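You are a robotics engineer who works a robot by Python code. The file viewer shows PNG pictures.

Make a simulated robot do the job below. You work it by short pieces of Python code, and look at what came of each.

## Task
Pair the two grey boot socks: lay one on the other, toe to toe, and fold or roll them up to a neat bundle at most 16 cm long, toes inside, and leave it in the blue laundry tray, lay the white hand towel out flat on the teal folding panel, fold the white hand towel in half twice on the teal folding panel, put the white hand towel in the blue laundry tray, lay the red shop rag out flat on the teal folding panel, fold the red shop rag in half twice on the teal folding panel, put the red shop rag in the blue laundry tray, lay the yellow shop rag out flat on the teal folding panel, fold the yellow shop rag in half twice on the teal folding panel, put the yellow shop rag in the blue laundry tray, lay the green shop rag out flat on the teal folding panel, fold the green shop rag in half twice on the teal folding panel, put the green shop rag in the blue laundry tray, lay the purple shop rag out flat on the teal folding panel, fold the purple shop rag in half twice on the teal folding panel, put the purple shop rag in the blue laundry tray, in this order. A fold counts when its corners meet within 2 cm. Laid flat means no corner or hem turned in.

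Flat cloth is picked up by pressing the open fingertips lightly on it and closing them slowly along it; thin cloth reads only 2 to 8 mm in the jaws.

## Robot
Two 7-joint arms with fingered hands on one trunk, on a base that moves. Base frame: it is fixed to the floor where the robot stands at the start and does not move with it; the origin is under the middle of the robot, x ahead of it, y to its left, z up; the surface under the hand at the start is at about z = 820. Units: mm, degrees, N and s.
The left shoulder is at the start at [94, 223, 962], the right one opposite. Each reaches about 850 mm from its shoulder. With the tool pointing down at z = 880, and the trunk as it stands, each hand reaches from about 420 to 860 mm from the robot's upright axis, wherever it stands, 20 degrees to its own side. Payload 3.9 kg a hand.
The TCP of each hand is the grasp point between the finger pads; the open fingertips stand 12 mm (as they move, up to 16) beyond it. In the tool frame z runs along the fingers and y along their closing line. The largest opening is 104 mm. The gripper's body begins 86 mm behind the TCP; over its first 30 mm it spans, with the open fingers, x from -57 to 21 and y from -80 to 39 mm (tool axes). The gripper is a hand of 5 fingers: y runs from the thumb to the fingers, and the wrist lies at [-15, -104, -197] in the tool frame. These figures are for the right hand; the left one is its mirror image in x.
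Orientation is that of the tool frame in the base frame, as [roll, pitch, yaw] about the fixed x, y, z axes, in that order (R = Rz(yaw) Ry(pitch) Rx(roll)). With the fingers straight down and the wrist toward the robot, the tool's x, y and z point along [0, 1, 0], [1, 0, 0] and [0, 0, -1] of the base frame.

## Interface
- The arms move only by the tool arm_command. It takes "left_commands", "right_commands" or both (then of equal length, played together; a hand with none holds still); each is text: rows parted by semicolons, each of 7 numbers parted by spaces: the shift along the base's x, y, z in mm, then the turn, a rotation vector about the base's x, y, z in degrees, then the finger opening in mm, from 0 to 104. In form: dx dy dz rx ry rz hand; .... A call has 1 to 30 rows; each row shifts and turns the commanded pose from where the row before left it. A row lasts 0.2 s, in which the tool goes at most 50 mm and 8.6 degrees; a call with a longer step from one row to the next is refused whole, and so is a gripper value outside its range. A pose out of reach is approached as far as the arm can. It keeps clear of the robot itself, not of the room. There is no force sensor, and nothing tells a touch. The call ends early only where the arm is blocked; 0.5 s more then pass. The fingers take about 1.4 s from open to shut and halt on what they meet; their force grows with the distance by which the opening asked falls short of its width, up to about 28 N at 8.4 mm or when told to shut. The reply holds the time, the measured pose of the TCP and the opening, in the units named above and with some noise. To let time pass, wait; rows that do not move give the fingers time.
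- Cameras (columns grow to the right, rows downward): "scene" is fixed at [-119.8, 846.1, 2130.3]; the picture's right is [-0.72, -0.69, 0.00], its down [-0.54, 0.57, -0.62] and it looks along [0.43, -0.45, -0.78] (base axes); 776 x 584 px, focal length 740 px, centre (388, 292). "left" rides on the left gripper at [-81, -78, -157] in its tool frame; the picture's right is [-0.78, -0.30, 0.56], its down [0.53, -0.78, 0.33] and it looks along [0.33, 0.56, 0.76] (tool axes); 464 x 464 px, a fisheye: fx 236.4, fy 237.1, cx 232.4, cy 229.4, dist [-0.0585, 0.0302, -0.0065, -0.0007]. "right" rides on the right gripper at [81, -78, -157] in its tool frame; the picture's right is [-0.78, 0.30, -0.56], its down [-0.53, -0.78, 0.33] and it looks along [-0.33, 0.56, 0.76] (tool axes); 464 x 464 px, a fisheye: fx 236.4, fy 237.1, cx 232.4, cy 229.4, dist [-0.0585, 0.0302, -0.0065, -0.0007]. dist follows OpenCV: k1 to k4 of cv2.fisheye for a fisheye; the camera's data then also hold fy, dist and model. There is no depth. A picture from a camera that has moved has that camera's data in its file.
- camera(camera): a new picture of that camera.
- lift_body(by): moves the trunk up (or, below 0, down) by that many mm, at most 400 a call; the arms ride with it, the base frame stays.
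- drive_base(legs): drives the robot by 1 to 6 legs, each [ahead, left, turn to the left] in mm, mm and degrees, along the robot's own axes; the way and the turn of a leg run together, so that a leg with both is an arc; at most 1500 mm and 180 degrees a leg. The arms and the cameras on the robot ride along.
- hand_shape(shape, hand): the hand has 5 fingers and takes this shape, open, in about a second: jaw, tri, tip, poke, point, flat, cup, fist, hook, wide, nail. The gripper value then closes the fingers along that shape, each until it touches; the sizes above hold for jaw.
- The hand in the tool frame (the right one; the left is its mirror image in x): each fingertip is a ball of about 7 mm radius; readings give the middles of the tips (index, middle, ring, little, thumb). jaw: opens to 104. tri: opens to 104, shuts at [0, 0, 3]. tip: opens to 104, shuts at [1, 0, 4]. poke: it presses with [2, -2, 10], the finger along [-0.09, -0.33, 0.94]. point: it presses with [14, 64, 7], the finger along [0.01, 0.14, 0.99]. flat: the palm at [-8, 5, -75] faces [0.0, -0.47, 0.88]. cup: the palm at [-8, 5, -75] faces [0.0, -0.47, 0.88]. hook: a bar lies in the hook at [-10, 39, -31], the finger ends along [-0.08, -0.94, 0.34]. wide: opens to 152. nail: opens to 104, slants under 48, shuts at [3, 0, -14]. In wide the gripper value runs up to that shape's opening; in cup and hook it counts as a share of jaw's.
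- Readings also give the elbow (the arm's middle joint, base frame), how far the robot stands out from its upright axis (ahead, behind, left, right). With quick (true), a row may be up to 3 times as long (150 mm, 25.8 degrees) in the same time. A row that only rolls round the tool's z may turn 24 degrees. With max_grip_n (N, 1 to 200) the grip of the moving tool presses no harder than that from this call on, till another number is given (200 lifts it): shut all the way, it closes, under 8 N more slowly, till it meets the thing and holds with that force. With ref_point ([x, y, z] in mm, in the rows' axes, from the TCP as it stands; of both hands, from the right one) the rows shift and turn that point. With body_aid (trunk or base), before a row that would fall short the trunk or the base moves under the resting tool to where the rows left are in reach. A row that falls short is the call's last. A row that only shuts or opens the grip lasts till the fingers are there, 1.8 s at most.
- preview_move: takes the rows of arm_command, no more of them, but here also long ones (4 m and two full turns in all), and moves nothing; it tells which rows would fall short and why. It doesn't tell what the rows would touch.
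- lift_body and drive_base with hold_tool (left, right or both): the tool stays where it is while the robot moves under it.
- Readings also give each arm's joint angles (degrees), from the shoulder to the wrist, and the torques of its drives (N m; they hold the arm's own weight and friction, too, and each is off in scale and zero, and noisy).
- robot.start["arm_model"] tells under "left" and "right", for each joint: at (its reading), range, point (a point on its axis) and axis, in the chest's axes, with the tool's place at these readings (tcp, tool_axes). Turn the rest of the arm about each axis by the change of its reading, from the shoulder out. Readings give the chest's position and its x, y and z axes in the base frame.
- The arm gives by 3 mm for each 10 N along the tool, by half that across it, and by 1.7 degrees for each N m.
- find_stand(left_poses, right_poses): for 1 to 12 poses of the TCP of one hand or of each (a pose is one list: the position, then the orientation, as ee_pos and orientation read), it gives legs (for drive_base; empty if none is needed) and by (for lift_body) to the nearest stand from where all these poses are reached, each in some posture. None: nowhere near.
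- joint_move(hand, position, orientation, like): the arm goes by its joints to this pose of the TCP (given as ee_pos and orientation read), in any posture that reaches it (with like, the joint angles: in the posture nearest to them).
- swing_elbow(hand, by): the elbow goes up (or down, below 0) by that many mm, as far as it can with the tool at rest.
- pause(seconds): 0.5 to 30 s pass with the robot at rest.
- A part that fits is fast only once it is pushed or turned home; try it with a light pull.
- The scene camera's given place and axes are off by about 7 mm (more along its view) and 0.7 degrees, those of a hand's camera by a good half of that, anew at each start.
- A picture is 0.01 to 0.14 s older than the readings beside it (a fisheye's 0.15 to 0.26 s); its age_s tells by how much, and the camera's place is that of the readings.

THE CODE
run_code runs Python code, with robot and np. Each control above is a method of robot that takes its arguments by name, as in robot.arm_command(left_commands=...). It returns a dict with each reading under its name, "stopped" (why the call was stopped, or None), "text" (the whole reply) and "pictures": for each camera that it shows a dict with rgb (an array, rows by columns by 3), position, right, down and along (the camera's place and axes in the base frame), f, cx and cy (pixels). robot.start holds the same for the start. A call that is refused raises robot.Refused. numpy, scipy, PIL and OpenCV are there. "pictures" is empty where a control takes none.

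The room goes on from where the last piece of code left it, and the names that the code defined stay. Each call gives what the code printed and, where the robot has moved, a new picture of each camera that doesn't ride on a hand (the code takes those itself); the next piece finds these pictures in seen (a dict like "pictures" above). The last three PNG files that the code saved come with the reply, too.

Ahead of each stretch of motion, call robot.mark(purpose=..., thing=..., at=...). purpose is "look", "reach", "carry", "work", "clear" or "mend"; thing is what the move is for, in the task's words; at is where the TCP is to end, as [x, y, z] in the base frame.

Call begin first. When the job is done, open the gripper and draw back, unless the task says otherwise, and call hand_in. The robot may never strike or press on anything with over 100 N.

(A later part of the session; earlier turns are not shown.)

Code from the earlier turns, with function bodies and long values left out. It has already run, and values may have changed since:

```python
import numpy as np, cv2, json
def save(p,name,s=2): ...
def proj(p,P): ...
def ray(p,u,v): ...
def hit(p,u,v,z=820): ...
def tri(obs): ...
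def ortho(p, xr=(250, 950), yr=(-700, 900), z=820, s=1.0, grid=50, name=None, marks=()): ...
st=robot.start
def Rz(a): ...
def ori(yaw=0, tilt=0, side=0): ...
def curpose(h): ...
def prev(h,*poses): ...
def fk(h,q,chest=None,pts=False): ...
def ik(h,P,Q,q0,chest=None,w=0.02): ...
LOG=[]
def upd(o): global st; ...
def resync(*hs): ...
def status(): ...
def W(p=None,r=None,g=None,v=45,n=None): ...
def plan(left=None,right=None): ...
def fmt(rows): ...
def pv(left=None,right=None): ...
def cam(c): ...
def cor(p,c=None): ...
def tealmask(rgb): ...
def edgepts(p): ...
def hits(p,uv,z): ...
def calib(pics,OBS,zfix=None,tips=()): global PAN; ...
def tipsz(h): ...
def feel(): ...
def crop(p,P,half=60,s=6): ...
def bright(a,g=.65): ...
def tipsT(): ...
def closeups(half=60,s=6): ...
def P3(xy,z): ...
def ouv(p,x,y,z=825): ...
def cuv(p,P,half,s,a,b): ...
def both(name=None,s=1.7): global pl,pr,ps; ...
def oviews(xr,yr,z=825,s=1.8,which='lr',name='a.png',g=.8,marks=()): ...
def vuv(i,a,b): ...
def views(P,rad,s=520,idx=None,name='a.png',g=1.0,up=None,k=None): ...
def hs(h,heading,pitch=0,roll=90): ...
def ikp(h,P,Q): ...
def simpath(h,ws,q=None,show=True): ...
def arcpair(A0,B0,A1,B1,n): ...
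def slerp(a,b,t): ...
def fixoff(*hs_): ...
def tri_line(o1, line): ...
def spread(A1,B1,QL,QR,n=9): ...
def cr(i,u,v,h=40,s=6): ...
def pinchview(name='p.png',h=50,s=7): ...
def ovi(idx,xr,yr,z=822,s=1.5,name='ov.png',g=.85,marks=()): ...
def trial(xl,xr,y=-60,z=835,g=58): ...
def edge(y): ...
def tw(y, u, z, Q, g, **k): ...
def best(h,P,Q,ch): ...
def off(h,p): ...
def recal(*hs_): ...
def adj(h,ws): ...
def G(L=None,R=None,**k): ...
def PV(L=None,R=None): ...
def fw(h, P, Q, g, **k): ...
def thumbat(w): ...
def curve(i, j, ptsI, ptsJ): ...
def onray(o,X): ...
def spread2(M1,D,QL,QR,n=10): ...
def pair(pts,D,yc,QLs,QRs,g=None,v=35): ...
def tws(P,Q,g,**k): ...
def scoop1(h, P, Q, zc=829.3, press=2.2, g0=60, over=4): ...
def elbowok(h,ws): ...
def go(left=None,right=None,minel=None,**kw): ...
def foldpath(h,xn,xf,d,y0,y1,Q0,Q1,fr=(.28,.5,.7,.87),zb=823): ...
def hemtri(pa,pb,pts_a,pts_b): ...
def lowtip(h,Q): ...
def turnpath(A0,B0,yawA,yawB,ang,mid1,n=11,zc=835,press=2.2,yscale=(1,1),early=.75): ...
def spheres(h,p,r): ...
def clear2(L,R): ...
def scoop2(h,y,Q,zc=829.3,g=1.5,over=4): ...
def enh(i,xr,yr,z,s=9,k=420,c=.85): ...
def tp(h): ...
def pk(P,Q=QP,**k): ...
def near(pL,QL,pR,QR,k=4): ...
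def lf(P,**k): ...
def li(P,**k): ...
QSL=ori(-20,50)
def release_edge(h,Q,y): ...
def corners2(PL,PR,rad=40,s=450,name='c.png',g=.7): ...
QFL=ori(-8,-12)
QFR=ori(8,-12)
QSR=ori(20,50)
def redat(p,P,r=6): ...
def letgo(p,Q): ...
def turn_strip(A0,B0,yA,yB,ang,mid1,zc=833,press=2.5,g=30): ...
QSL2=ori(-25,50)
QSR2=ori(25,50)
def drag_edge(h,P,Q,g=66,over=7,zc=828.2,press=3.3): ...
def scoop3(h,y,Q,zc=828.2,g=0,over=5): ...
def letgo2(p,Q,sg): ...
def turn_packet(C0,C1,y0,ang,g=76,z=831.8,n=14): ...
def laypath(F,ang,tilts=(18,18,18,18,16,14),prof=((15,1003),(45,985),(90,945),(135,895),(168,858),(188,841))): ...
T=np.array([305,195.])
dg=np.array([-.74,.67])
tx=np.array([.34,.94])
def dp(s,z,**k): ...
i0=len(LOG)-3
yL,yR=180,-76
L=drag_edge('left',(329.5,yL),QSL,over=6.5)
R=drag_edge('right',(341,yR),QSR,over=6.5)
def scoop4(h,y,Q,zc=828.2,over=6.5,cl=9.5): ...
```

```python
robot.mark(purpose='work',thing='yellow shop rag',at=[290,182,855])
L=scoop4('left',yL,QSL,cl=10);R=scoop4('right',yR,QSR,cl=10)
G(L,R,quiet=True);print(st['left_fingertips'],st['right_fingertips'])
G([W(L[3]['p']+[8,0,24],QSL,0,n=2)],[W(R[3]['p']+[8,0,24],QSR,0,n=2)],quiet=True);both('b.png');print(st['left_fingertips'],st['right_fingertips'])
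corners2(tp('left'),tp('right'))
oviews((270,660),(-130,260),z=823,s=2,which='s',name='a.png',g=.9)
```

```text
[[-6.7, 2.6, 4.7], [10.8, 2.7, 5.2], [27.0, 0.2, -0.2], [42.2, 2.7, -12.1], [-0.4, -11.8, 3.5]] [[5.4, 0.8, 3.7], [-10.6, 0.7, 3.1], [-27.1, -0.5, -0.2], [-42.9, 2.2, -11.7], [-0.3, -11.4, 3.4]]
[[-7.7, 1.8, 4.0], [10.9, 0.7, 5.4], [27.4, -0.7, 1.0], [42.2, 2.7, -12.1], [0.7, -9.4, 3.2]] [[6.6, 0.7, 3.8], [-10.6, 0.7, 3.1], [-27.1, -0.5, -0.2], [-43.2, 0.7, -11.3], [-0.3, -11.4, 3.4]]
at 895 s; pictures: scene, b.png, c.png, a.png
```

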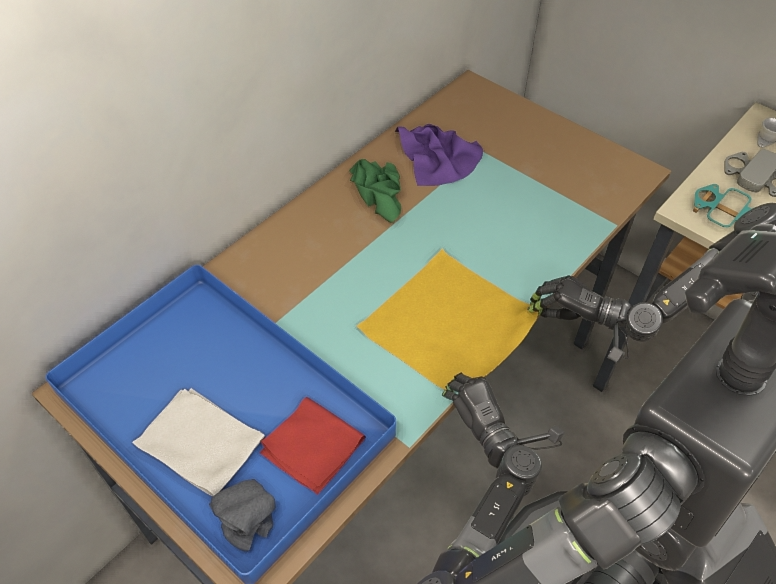

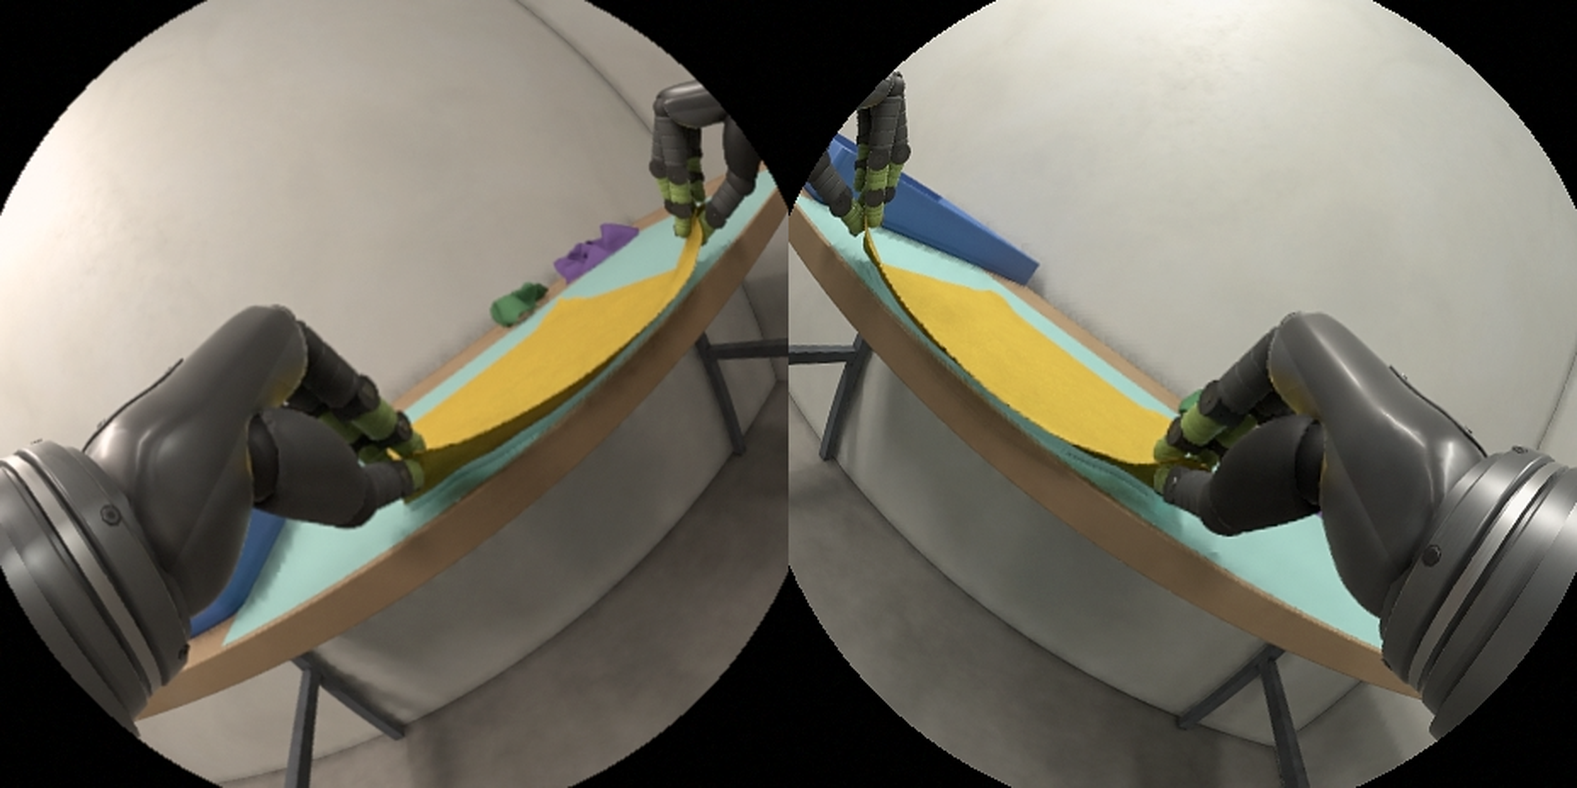

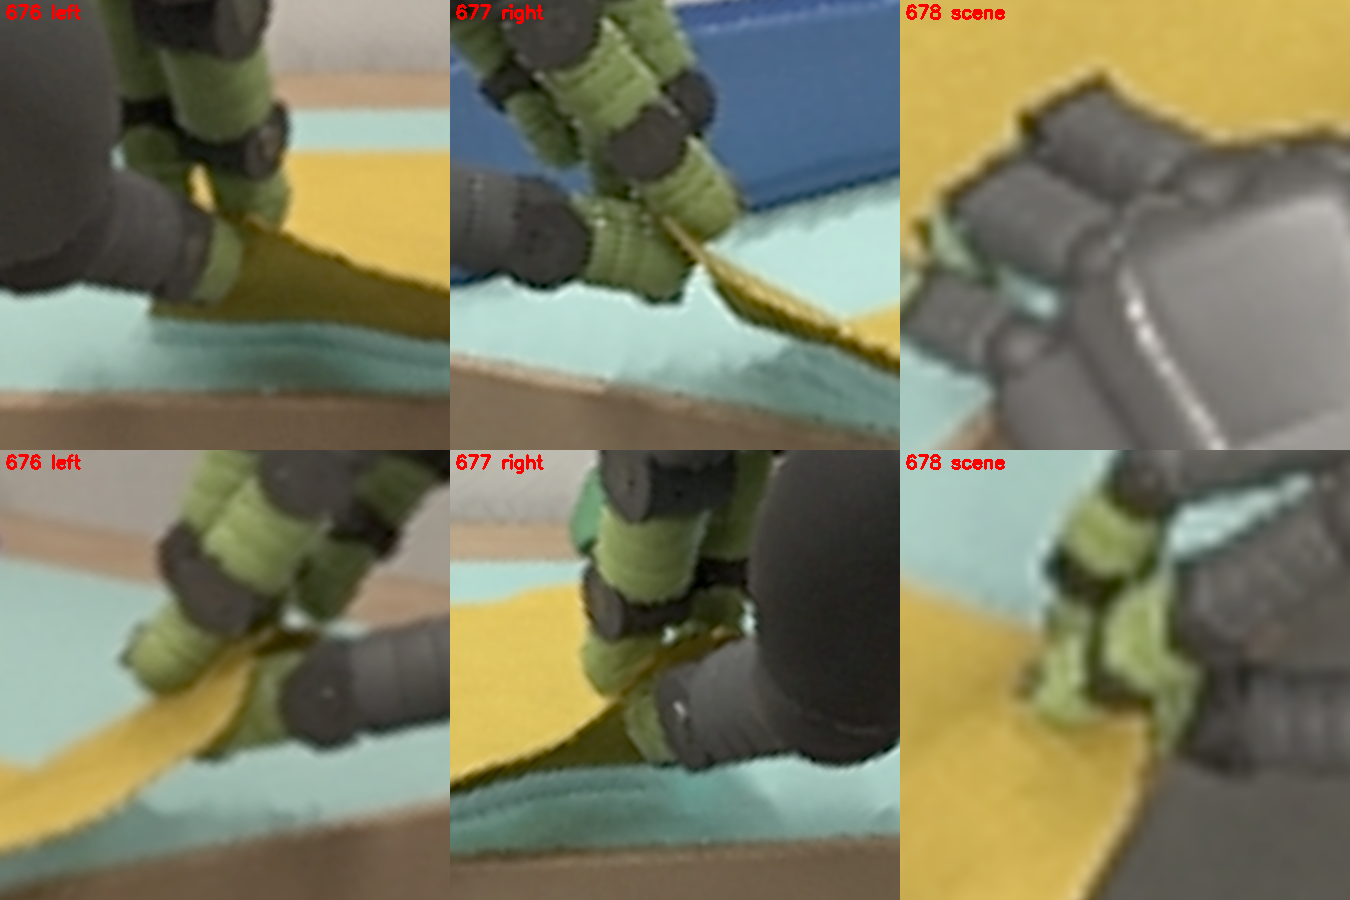

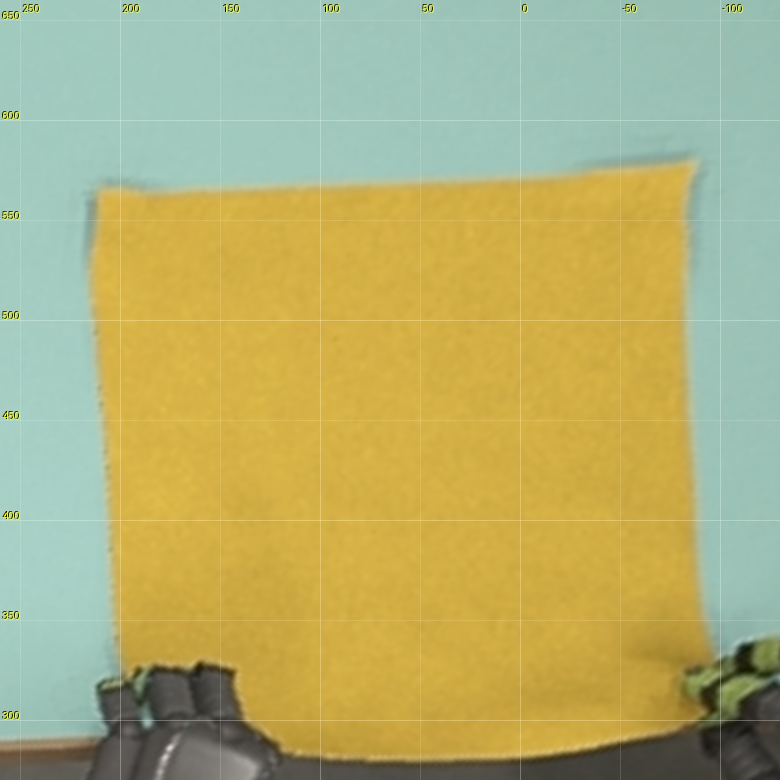

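```python
eL=np.array([538,196,839.]);eR=np.array([546.5,-61,839.])
robot.mark(purpose='work',thing='yellow shop rag',at=list(eL))
L=foldpath('left',271,556,18,182,196,QSL,QFL)+[W(eL,QFL,v=16)]
R=foldpath('right',282,565,18,-76,-61,QSR,QFR)+[W(eR,QFR,v=16)]
print([w['p'].round() for w in L],PV(L,R),clear2(L,R))
G(L,R,quiet=True);both('b.png')
corners2((560,210,826),(572,-78,826),rad=45)
oviews((380,620),(-130,260),z=825,s=1.35,which='lrs',name='a.png',g=.9)
```

```text
Traceback (most recent call last):
  File "code339", line 5, in <module>
    print([w['p'].round() for w in L],PV(L,R),clear2(L,R))
           ^^^^^^^^^^^^
AttributeError: 'list' object has no attribute 'round'. Did you mean: 'count'?
at 895 s; pictures: none, as the robot has not moved
```

```python
print([np.round(w['p']) for w in L],PV(L,R),clear2(L,R))
G(L,R,quiet=True);both('b.png')
corners2((560,210,826),(572,-78,826),rad=45)
oviews((380,620),(-130,260),z=825,s=1.35,which='lrs',name='a.png',g=.9)
```

```text
left maxerr 0 min elbow z 986 min wrist z 948 q [80, 15, -77, 50, 62, -66, 28] elbow [217.0, 371.0, 1071.0] wrist [480.0, 219.0, 1058.0]
right maxerr 0 min elbow z 1045 min wrist z 947 q [86, 17, -93, 46, 78, -59, 26] elbow [219.0, -216.0, 1102.0] wrist [488.0, -84.0, 1058.0]
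[array([359., 194., 904.]), array([414., 196., 946.]), array([463., 196., 905.]), array([506., 196., 862.]), array([538., 196., 839.])] every row is in reach (53, 13)
at 899 s; pictures: scene, b.png, c.png, a.png
```

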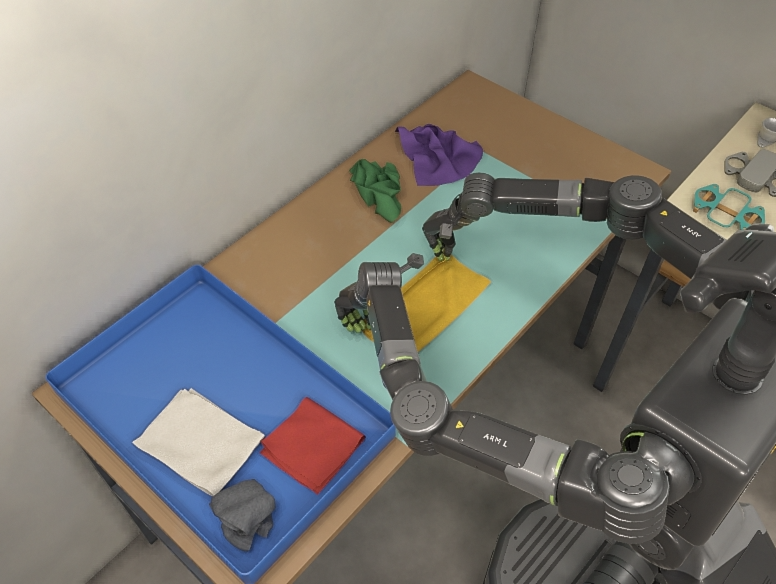

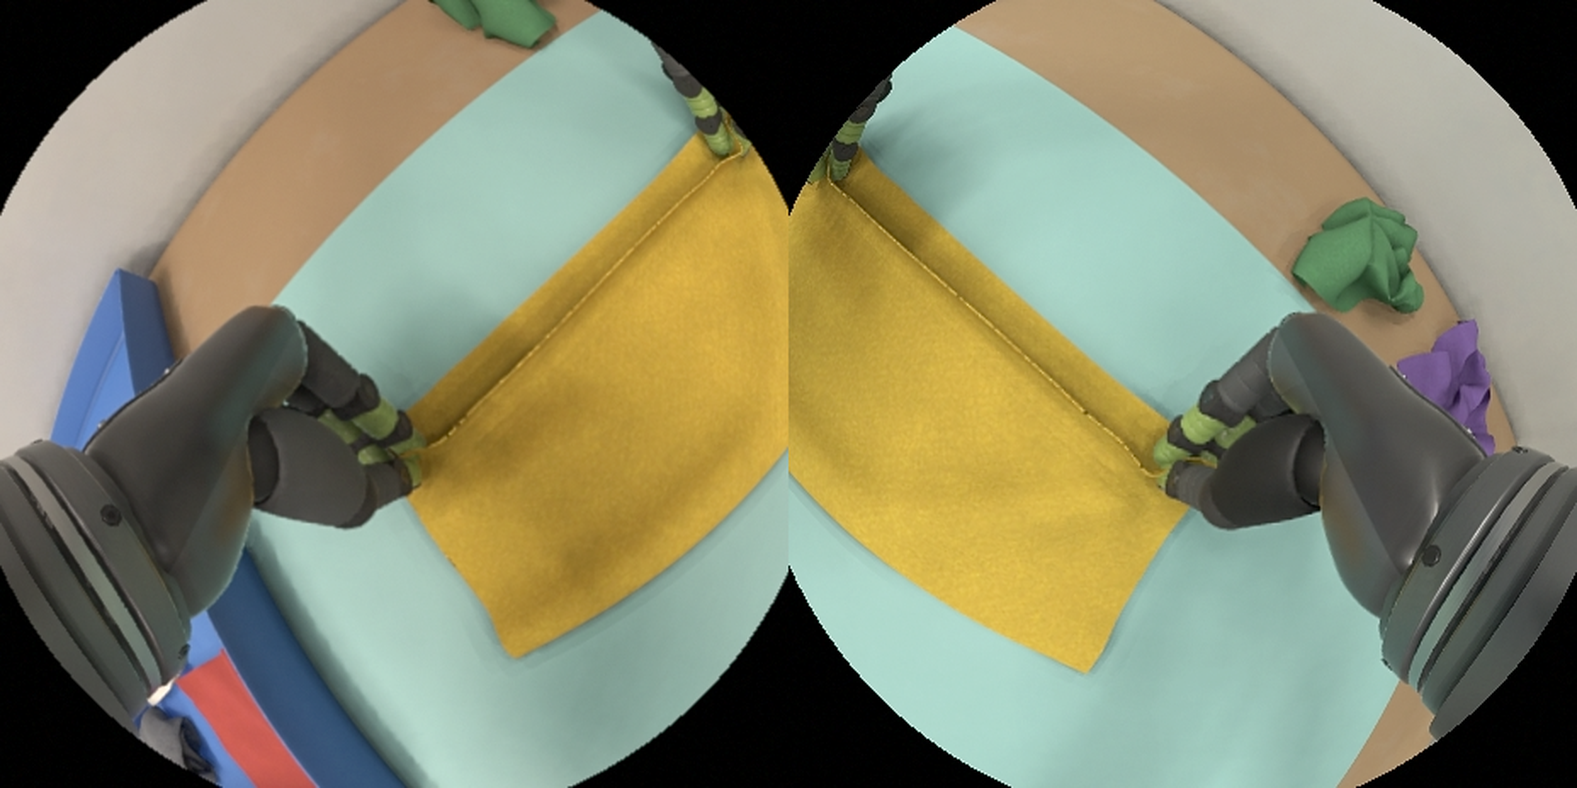

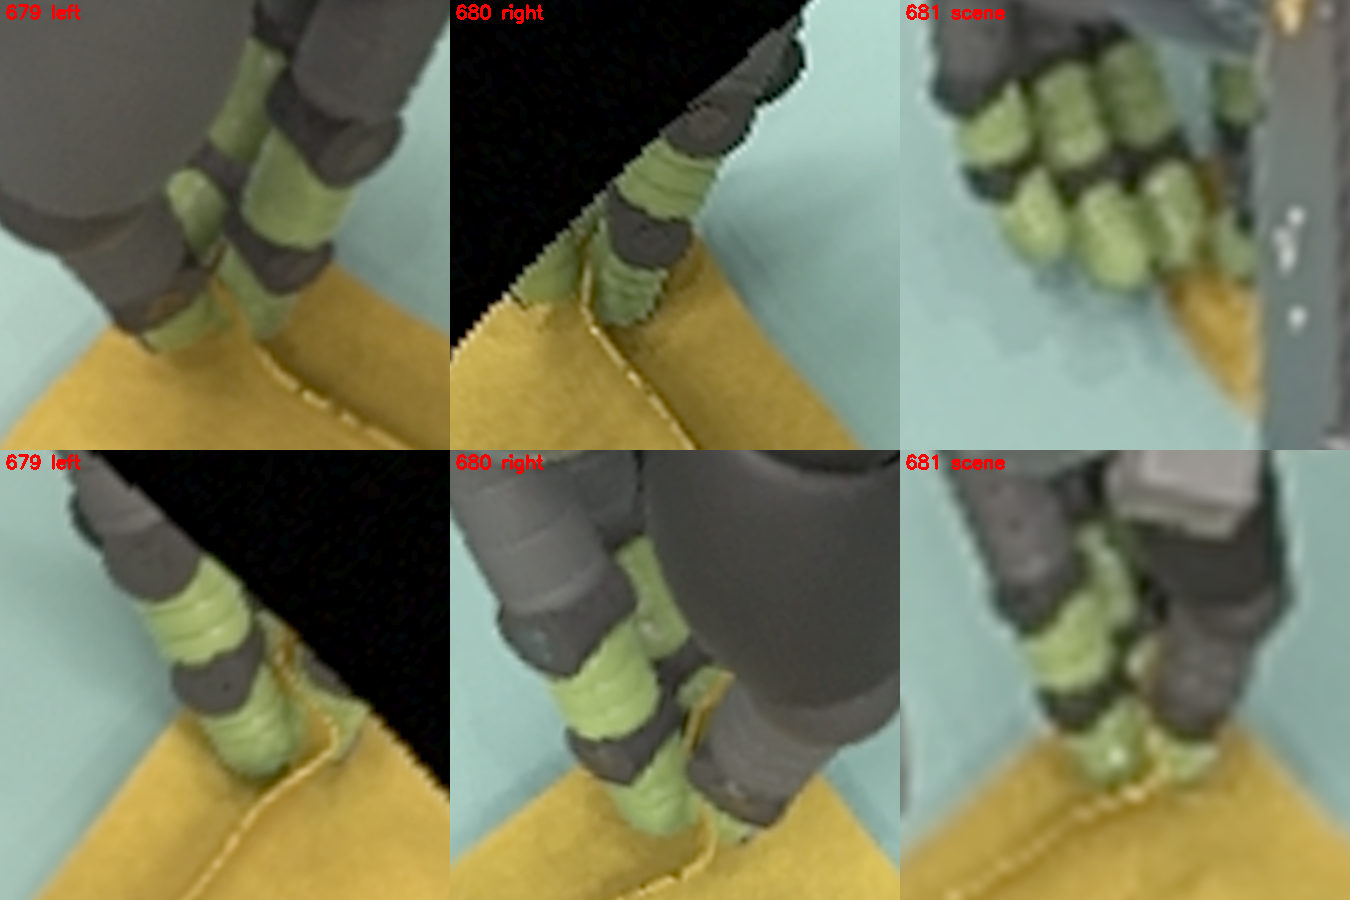

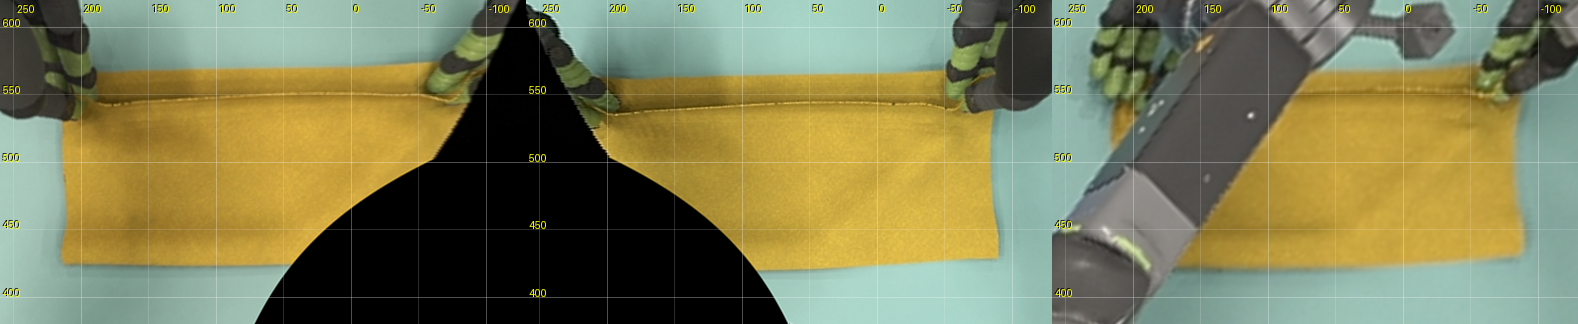

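```python
views((548,65,832),160,s=760,name='a.png',g=.9,idx=[679,680],k=2)
```

```text
at 899 s; pictures: a.png
```

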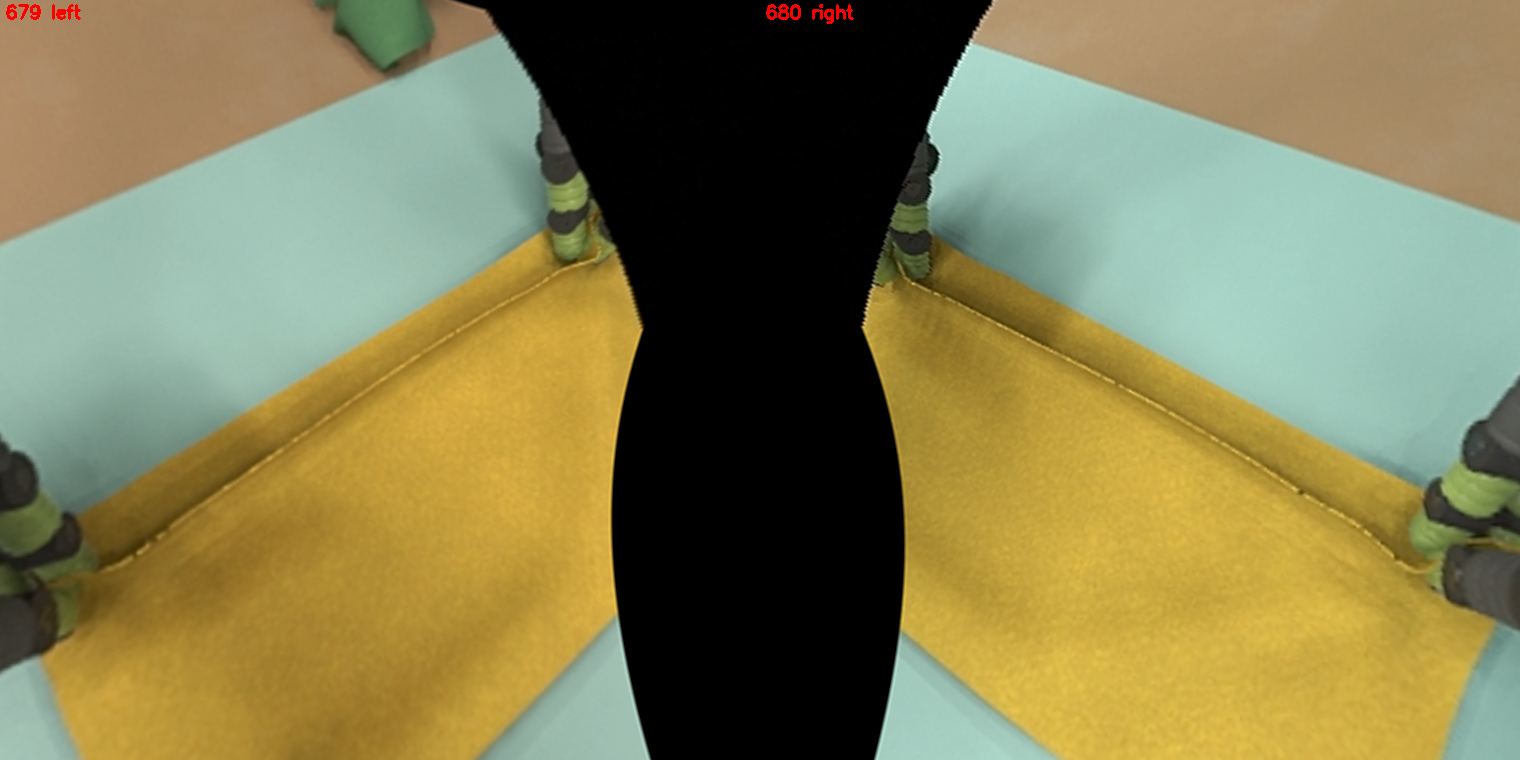

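```python
eL=np.array([546,196,838.5]);eR=np.array([554.5,-61,838.5])
L=letgo(eL,QFL);R=letgo(eR,QFR)
print(PV(L,R))
G(L,R,quiet=True);upd(robot.pause(seconds=1));both('b.png')
corners2((560,210,826),(572,-78,826),rad=45)
oviews((380,620),(-130,260),z=825,s=1.35,which='lrs',name='a.png',g=.9)
```

```text
left maxerr 0 min elbow z 1069 min wrist z 1058 q [82, 15, -72, 51, 61, -72, 27] elbow [226.0, 371.0, 1083.0] wrist [488.0, 219.0, 1098.0]
right maxerr 0 min elbow z 1103 min wrist z 1057 q [90, 17, -92, 47, 79, -62, 25] elbow [225.0, -219.0, 1121.0] wrist [496.0, -84.0, 1097.0]
every row is in reach
at 903 s; pictures: scene, b.png, c.png, a.png
```

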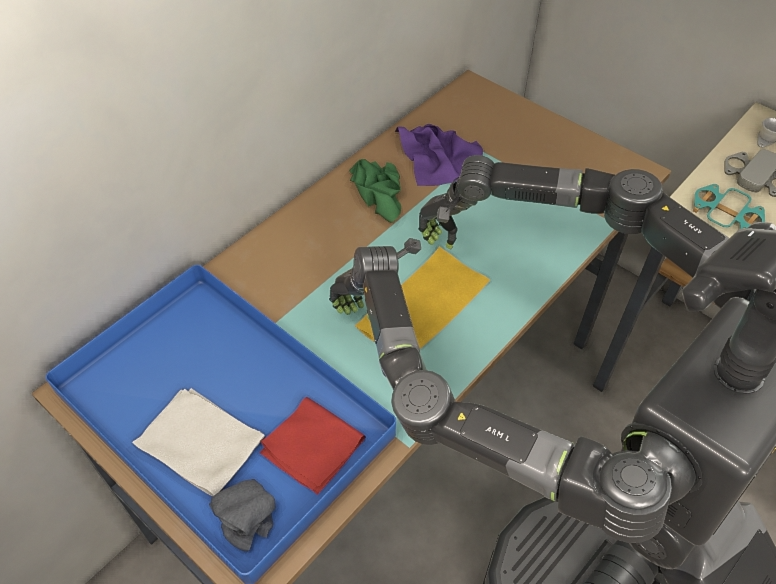

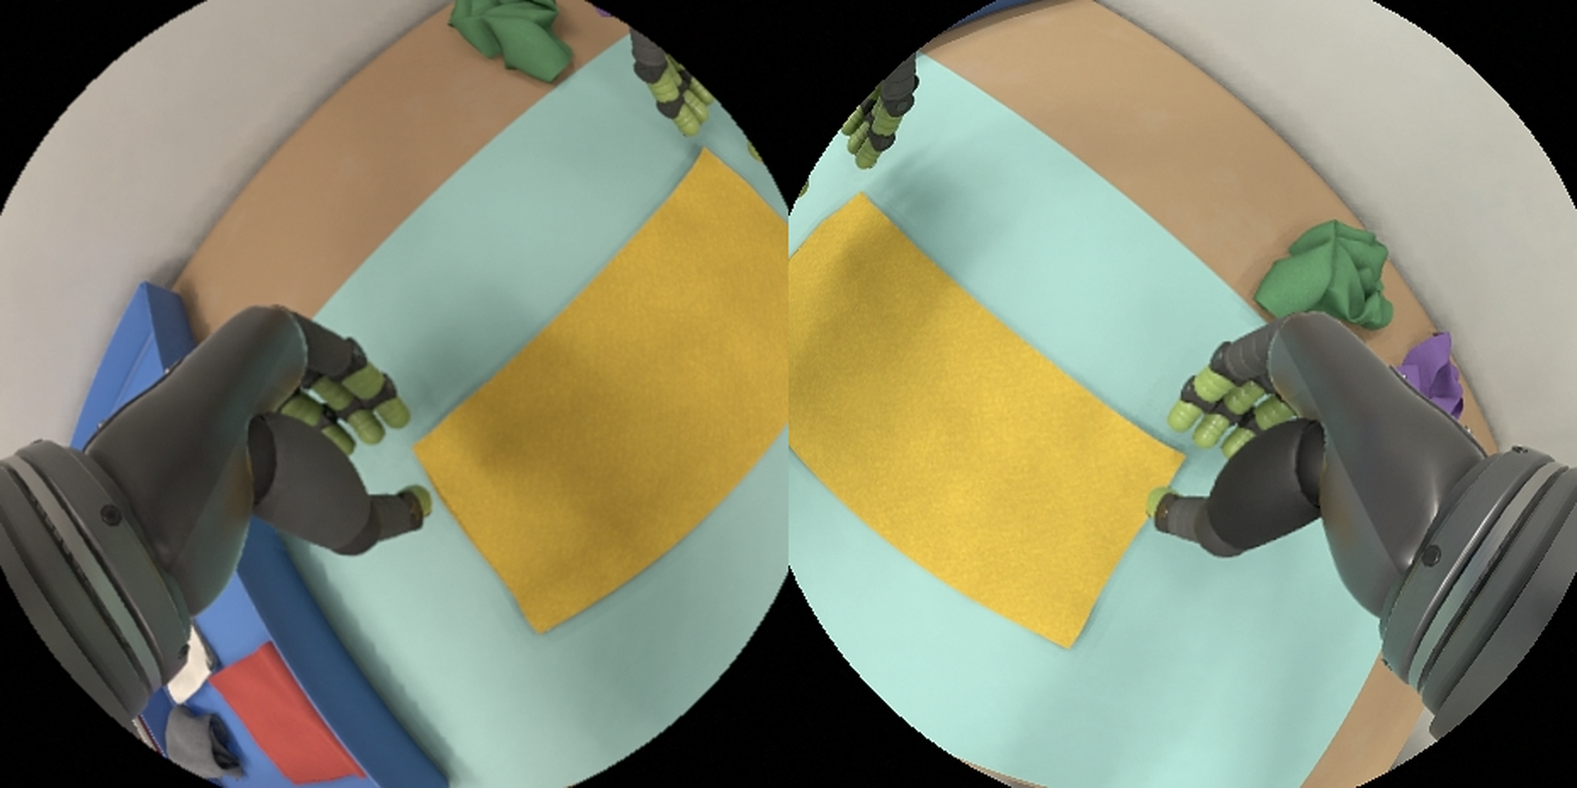

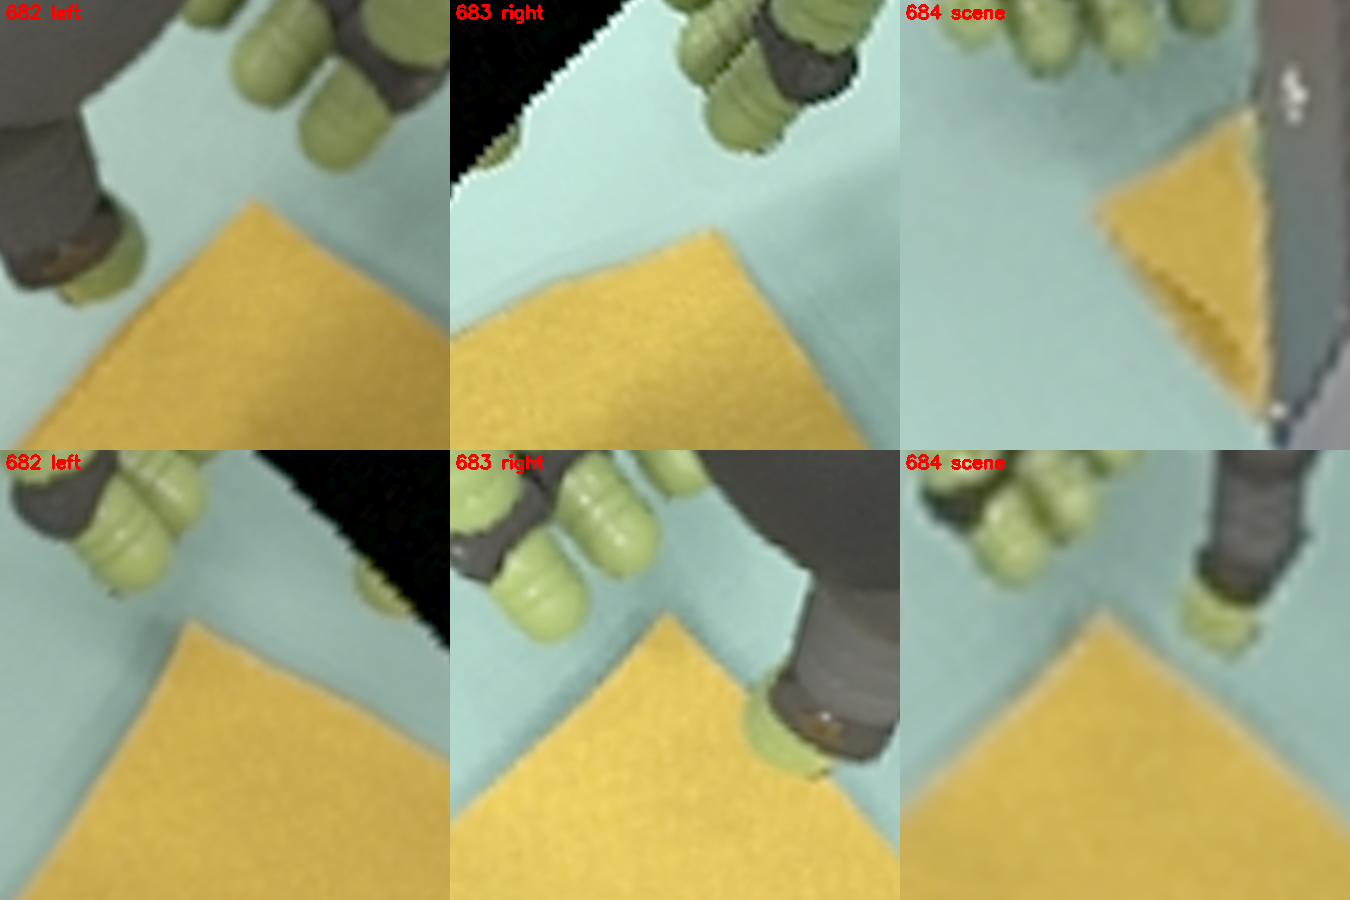

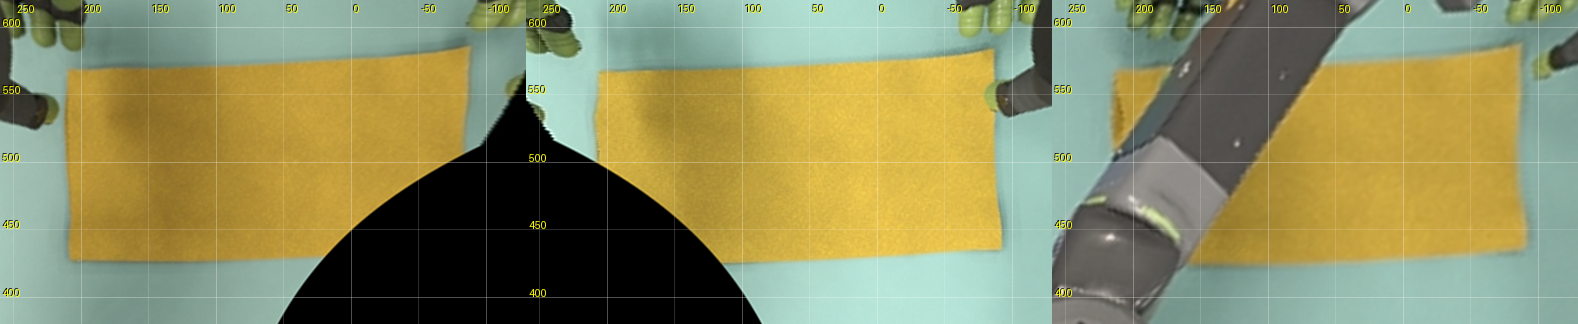

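```python
recal()
S0,S1,S2=turn_strip((497.5,169),(506,-45),-85,-47,92,(449,72))
robot.mark(purpose='reach',thing='yellow shop rag',at=[497,169,831])
print(PV(S0[0]+S1[0]+S2[0],S0[1]+S1[1]+S2[1]),clear2(S0[0]+S1[0]+S2[0],S0[1]+S1[1]+S2[1]))
```

```text
left maxerr 0 min elbow z 941 min wrist z 1027 q [54, 11, -68, 103, 15, -102, 75] elbow [163.0, 347.0, 941.0] wrist [236.0, 66.0, 1027.0]
right maxerr 0 min elbow z 1075 min wrist z 1028 q [81, 4, -86, 36, 92, -46, -19] elbow [227.0, -146.0, 1075.0] wrist [492.0, -5.0, 1028.0]
every row is in reach (56, 0)
at 903 s; pictures: scene
```

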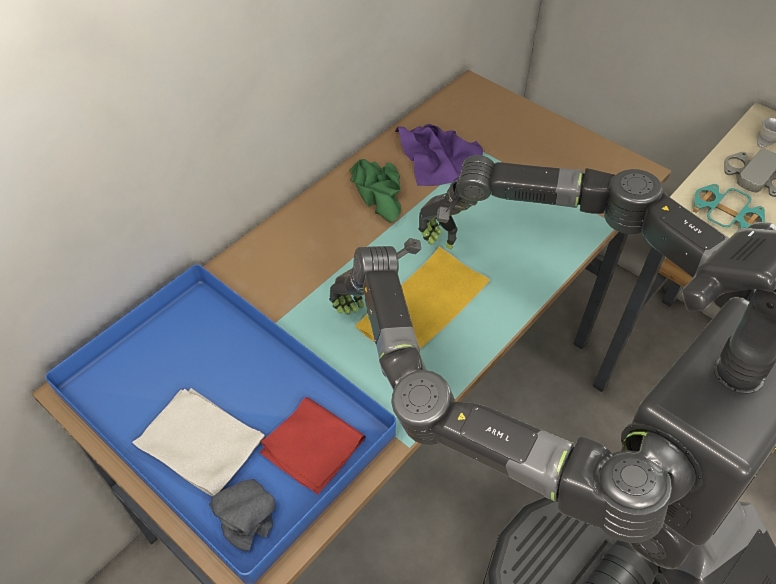

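```python
G(S0[0]+S1[0],S0[1]+S1[1],quiet=True);feel()
robot.mark(purpose='work',thing='yellow shop rag',at=list(S2[0][-1]['p']))
G(S2[0],S2[1]);both('b.png')
oviews((270,620),(-40,190),z=824,s=2,which='lrs',name='a.png',g=.9)
```

```text
left cmdz 832.1 z 833.8 tips [823.1 823.2 827.  838.5 823.3] gap 29.2 tq [17.86, 0.98, 4.03, 3.64, 0.44, 0.31, 0.13]
right cmdz 830.8 z 832.5 tips [822.  821.1 825.4 837.  822.4] gap 30.8 tq [13.25, 0.93, 4.91, -1.39, -0.24, -0.06, -0.1]
t=908.7 rows 12
left [342.3  64.1 832.4] err [0.1 0.1 1.8] ang 0.3 gap 30.6 elbow [178.0, 356.0, 967.0] q [60, 12, -74, 104, 20, -101, 81]
right [556.   80.4 833.9] err [0.2 0.4 2.7] ang 0.4 gap 29.0 elbow [227.0, -148.0, 1078.0] q [82, 4, -89, 36, 94, -45, -18]
at 909 s; pictures: scene, b.png, a.png
```

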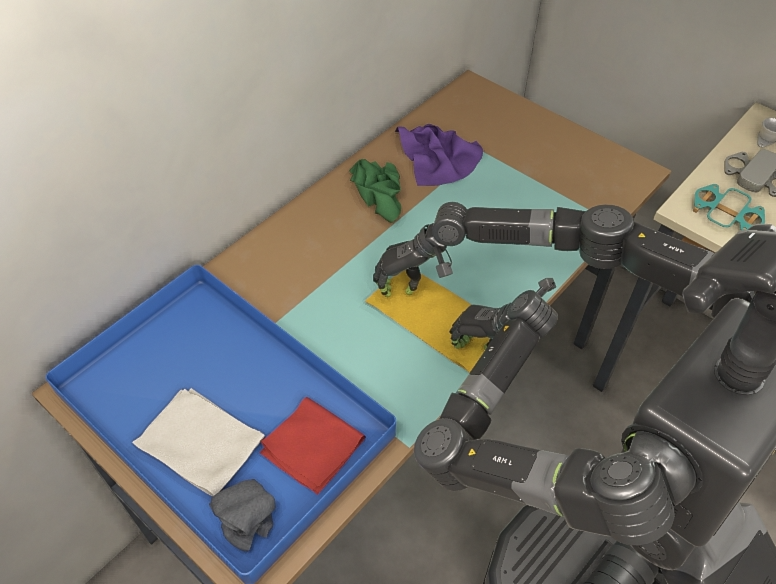

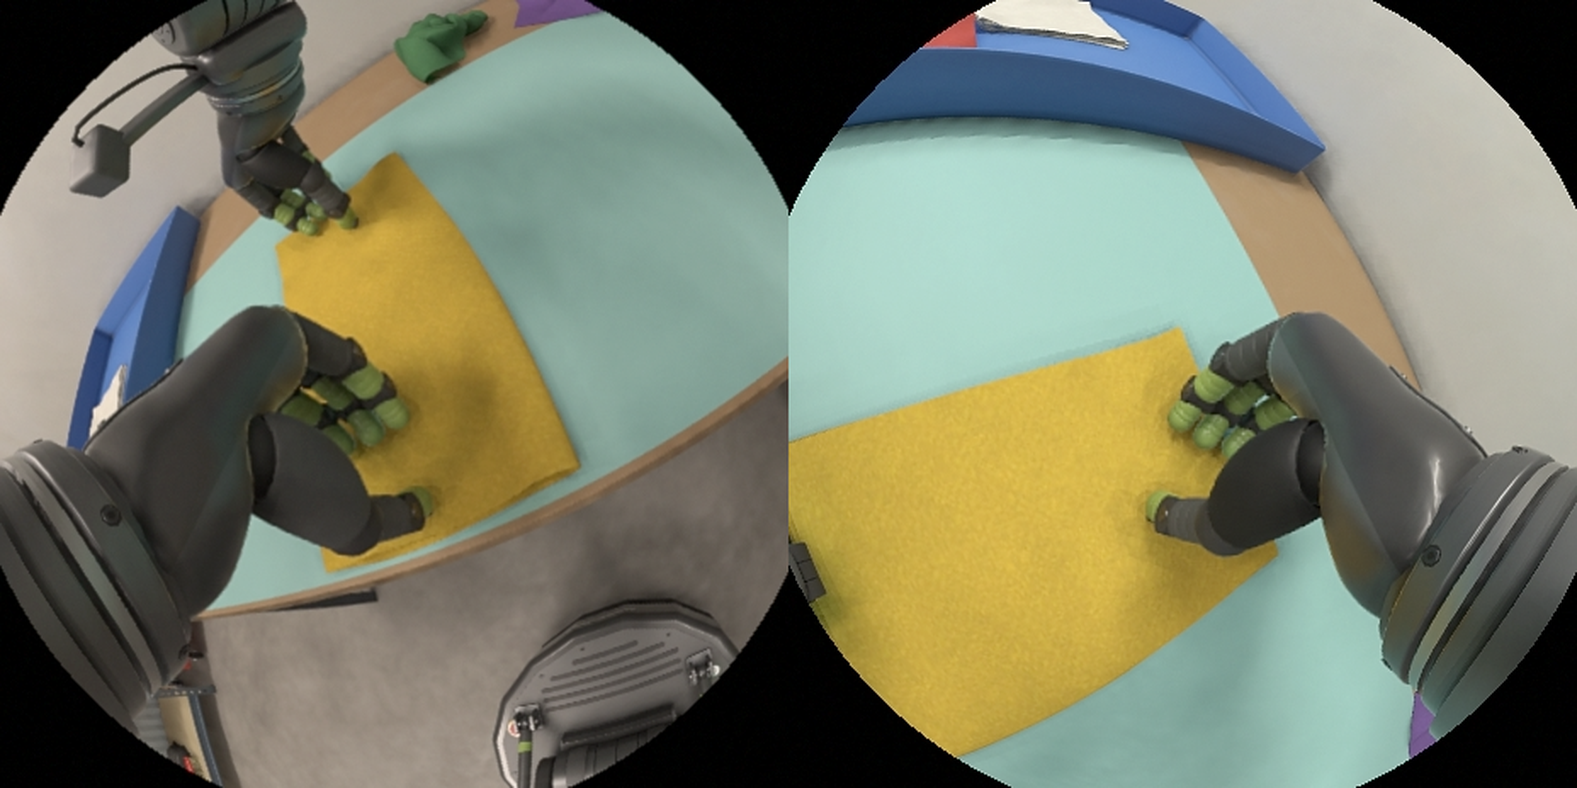

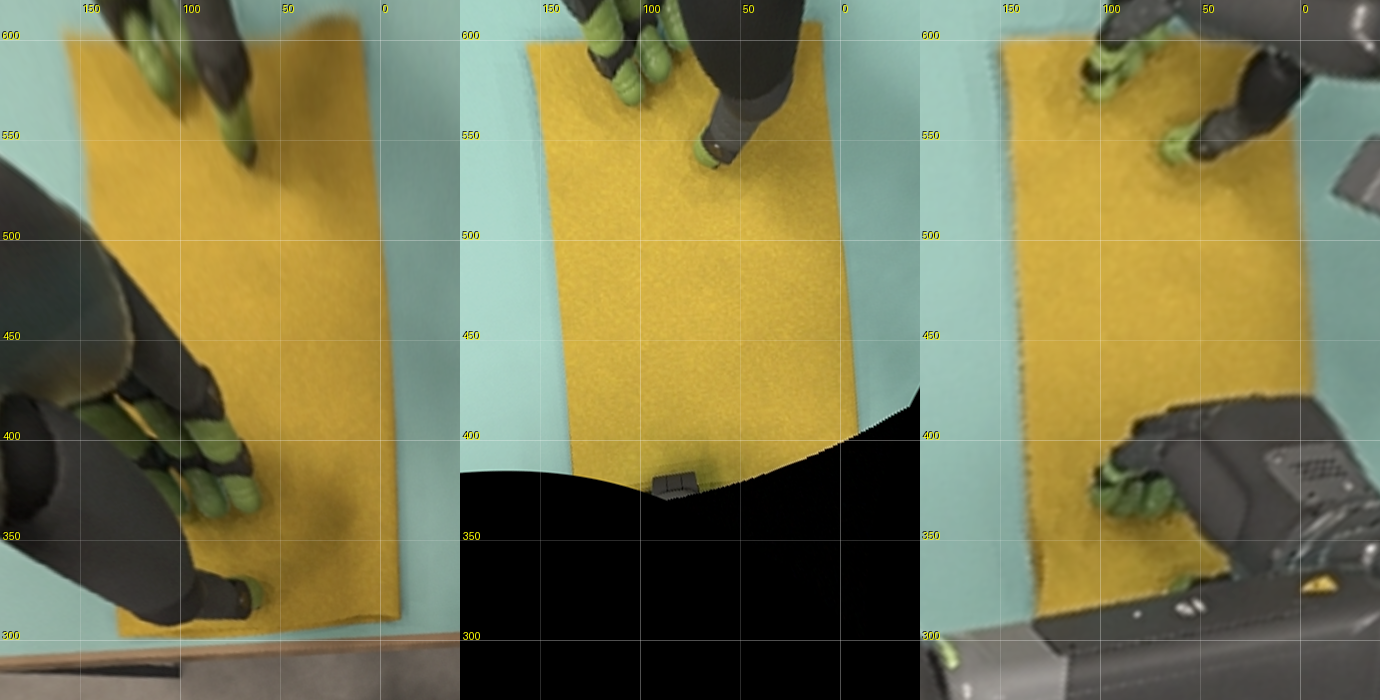

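```python
yL,yR=113,10
robot.mark(purpose='reach',thing='yellow shop rag',at=[297,122,822])
pL,pR=tp('left'),tp('right')
L=[W(pL+[0,0,18],None,None,n=2),W([330,135,872],ori(-12,12),50,n=4),fw('left',[edge(yL)+28,yL+6,880],ori(-24,38),66,n=4),fw('left',[edge(yL)+31,yL,851],QSL2,66,n=2)]
R=[W(pR+[0,0,18],None,None,n=2),W([450,0,880],ori(38,12),50,n=4),fw('right',[edge(yR)+28,yR-8,880],ori(27,38),66,n=4),fw('right',[edge(yR)+31,yR,851],QSR2,66,n=2)]
print(PV(L,R),clear2(L,R))
```

```text
left maxerr 0 min elbow z 931 min wrist z 869 q [35, 44, -84, 121, -57, -54, 98] elbow [37.0, 518.0, 931.0] wrist [104.0, 229.0, 869.0]
right maxerr 0 min elbow z 923 min wrist z 868 q [20, 48, -66, 121, -60, -41, 98] elbow [-22.0, -373.0, 923.0] wrist [109.0, -106.0, 868.0]
every row is in reach (48, 2)
at 909 s; pictures: scene
```

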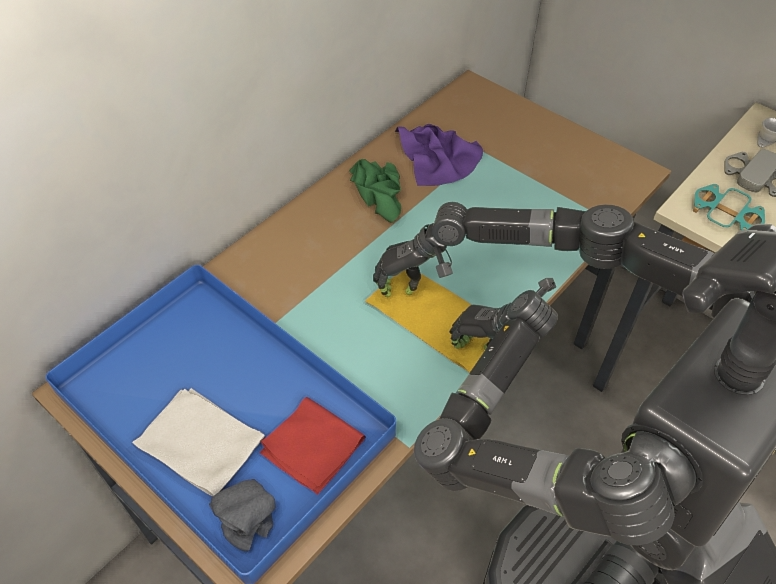

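```python
G(L,R);both('b.png');recal()
oviews((270,620),(-40,190),z=824,s=2,which='s',name='a.png',g=.9)
corners2((303,128,824),(310,-8,824),rad=40)
```

```text
t=912.5 rows 12
left [294.9 123.7 823.1] err [-0.9  0.9  0.8] ang 0.1 gap 66.8 elbow [34.0, 519.0, 926.0] q [33, 44, -83, 121, -58, -54, 98]
right [2.987e+02 2.000e-01 8.205e+02] err [-2.  -0.  -0.5] ang 0.4 gap 66.3 elbow [-2.0, -383.0, 939.0] q [27, 50, -75, 121, -61, -46, 102]
at 912 s; pictures: scene, b.png, a.png, c.png
```

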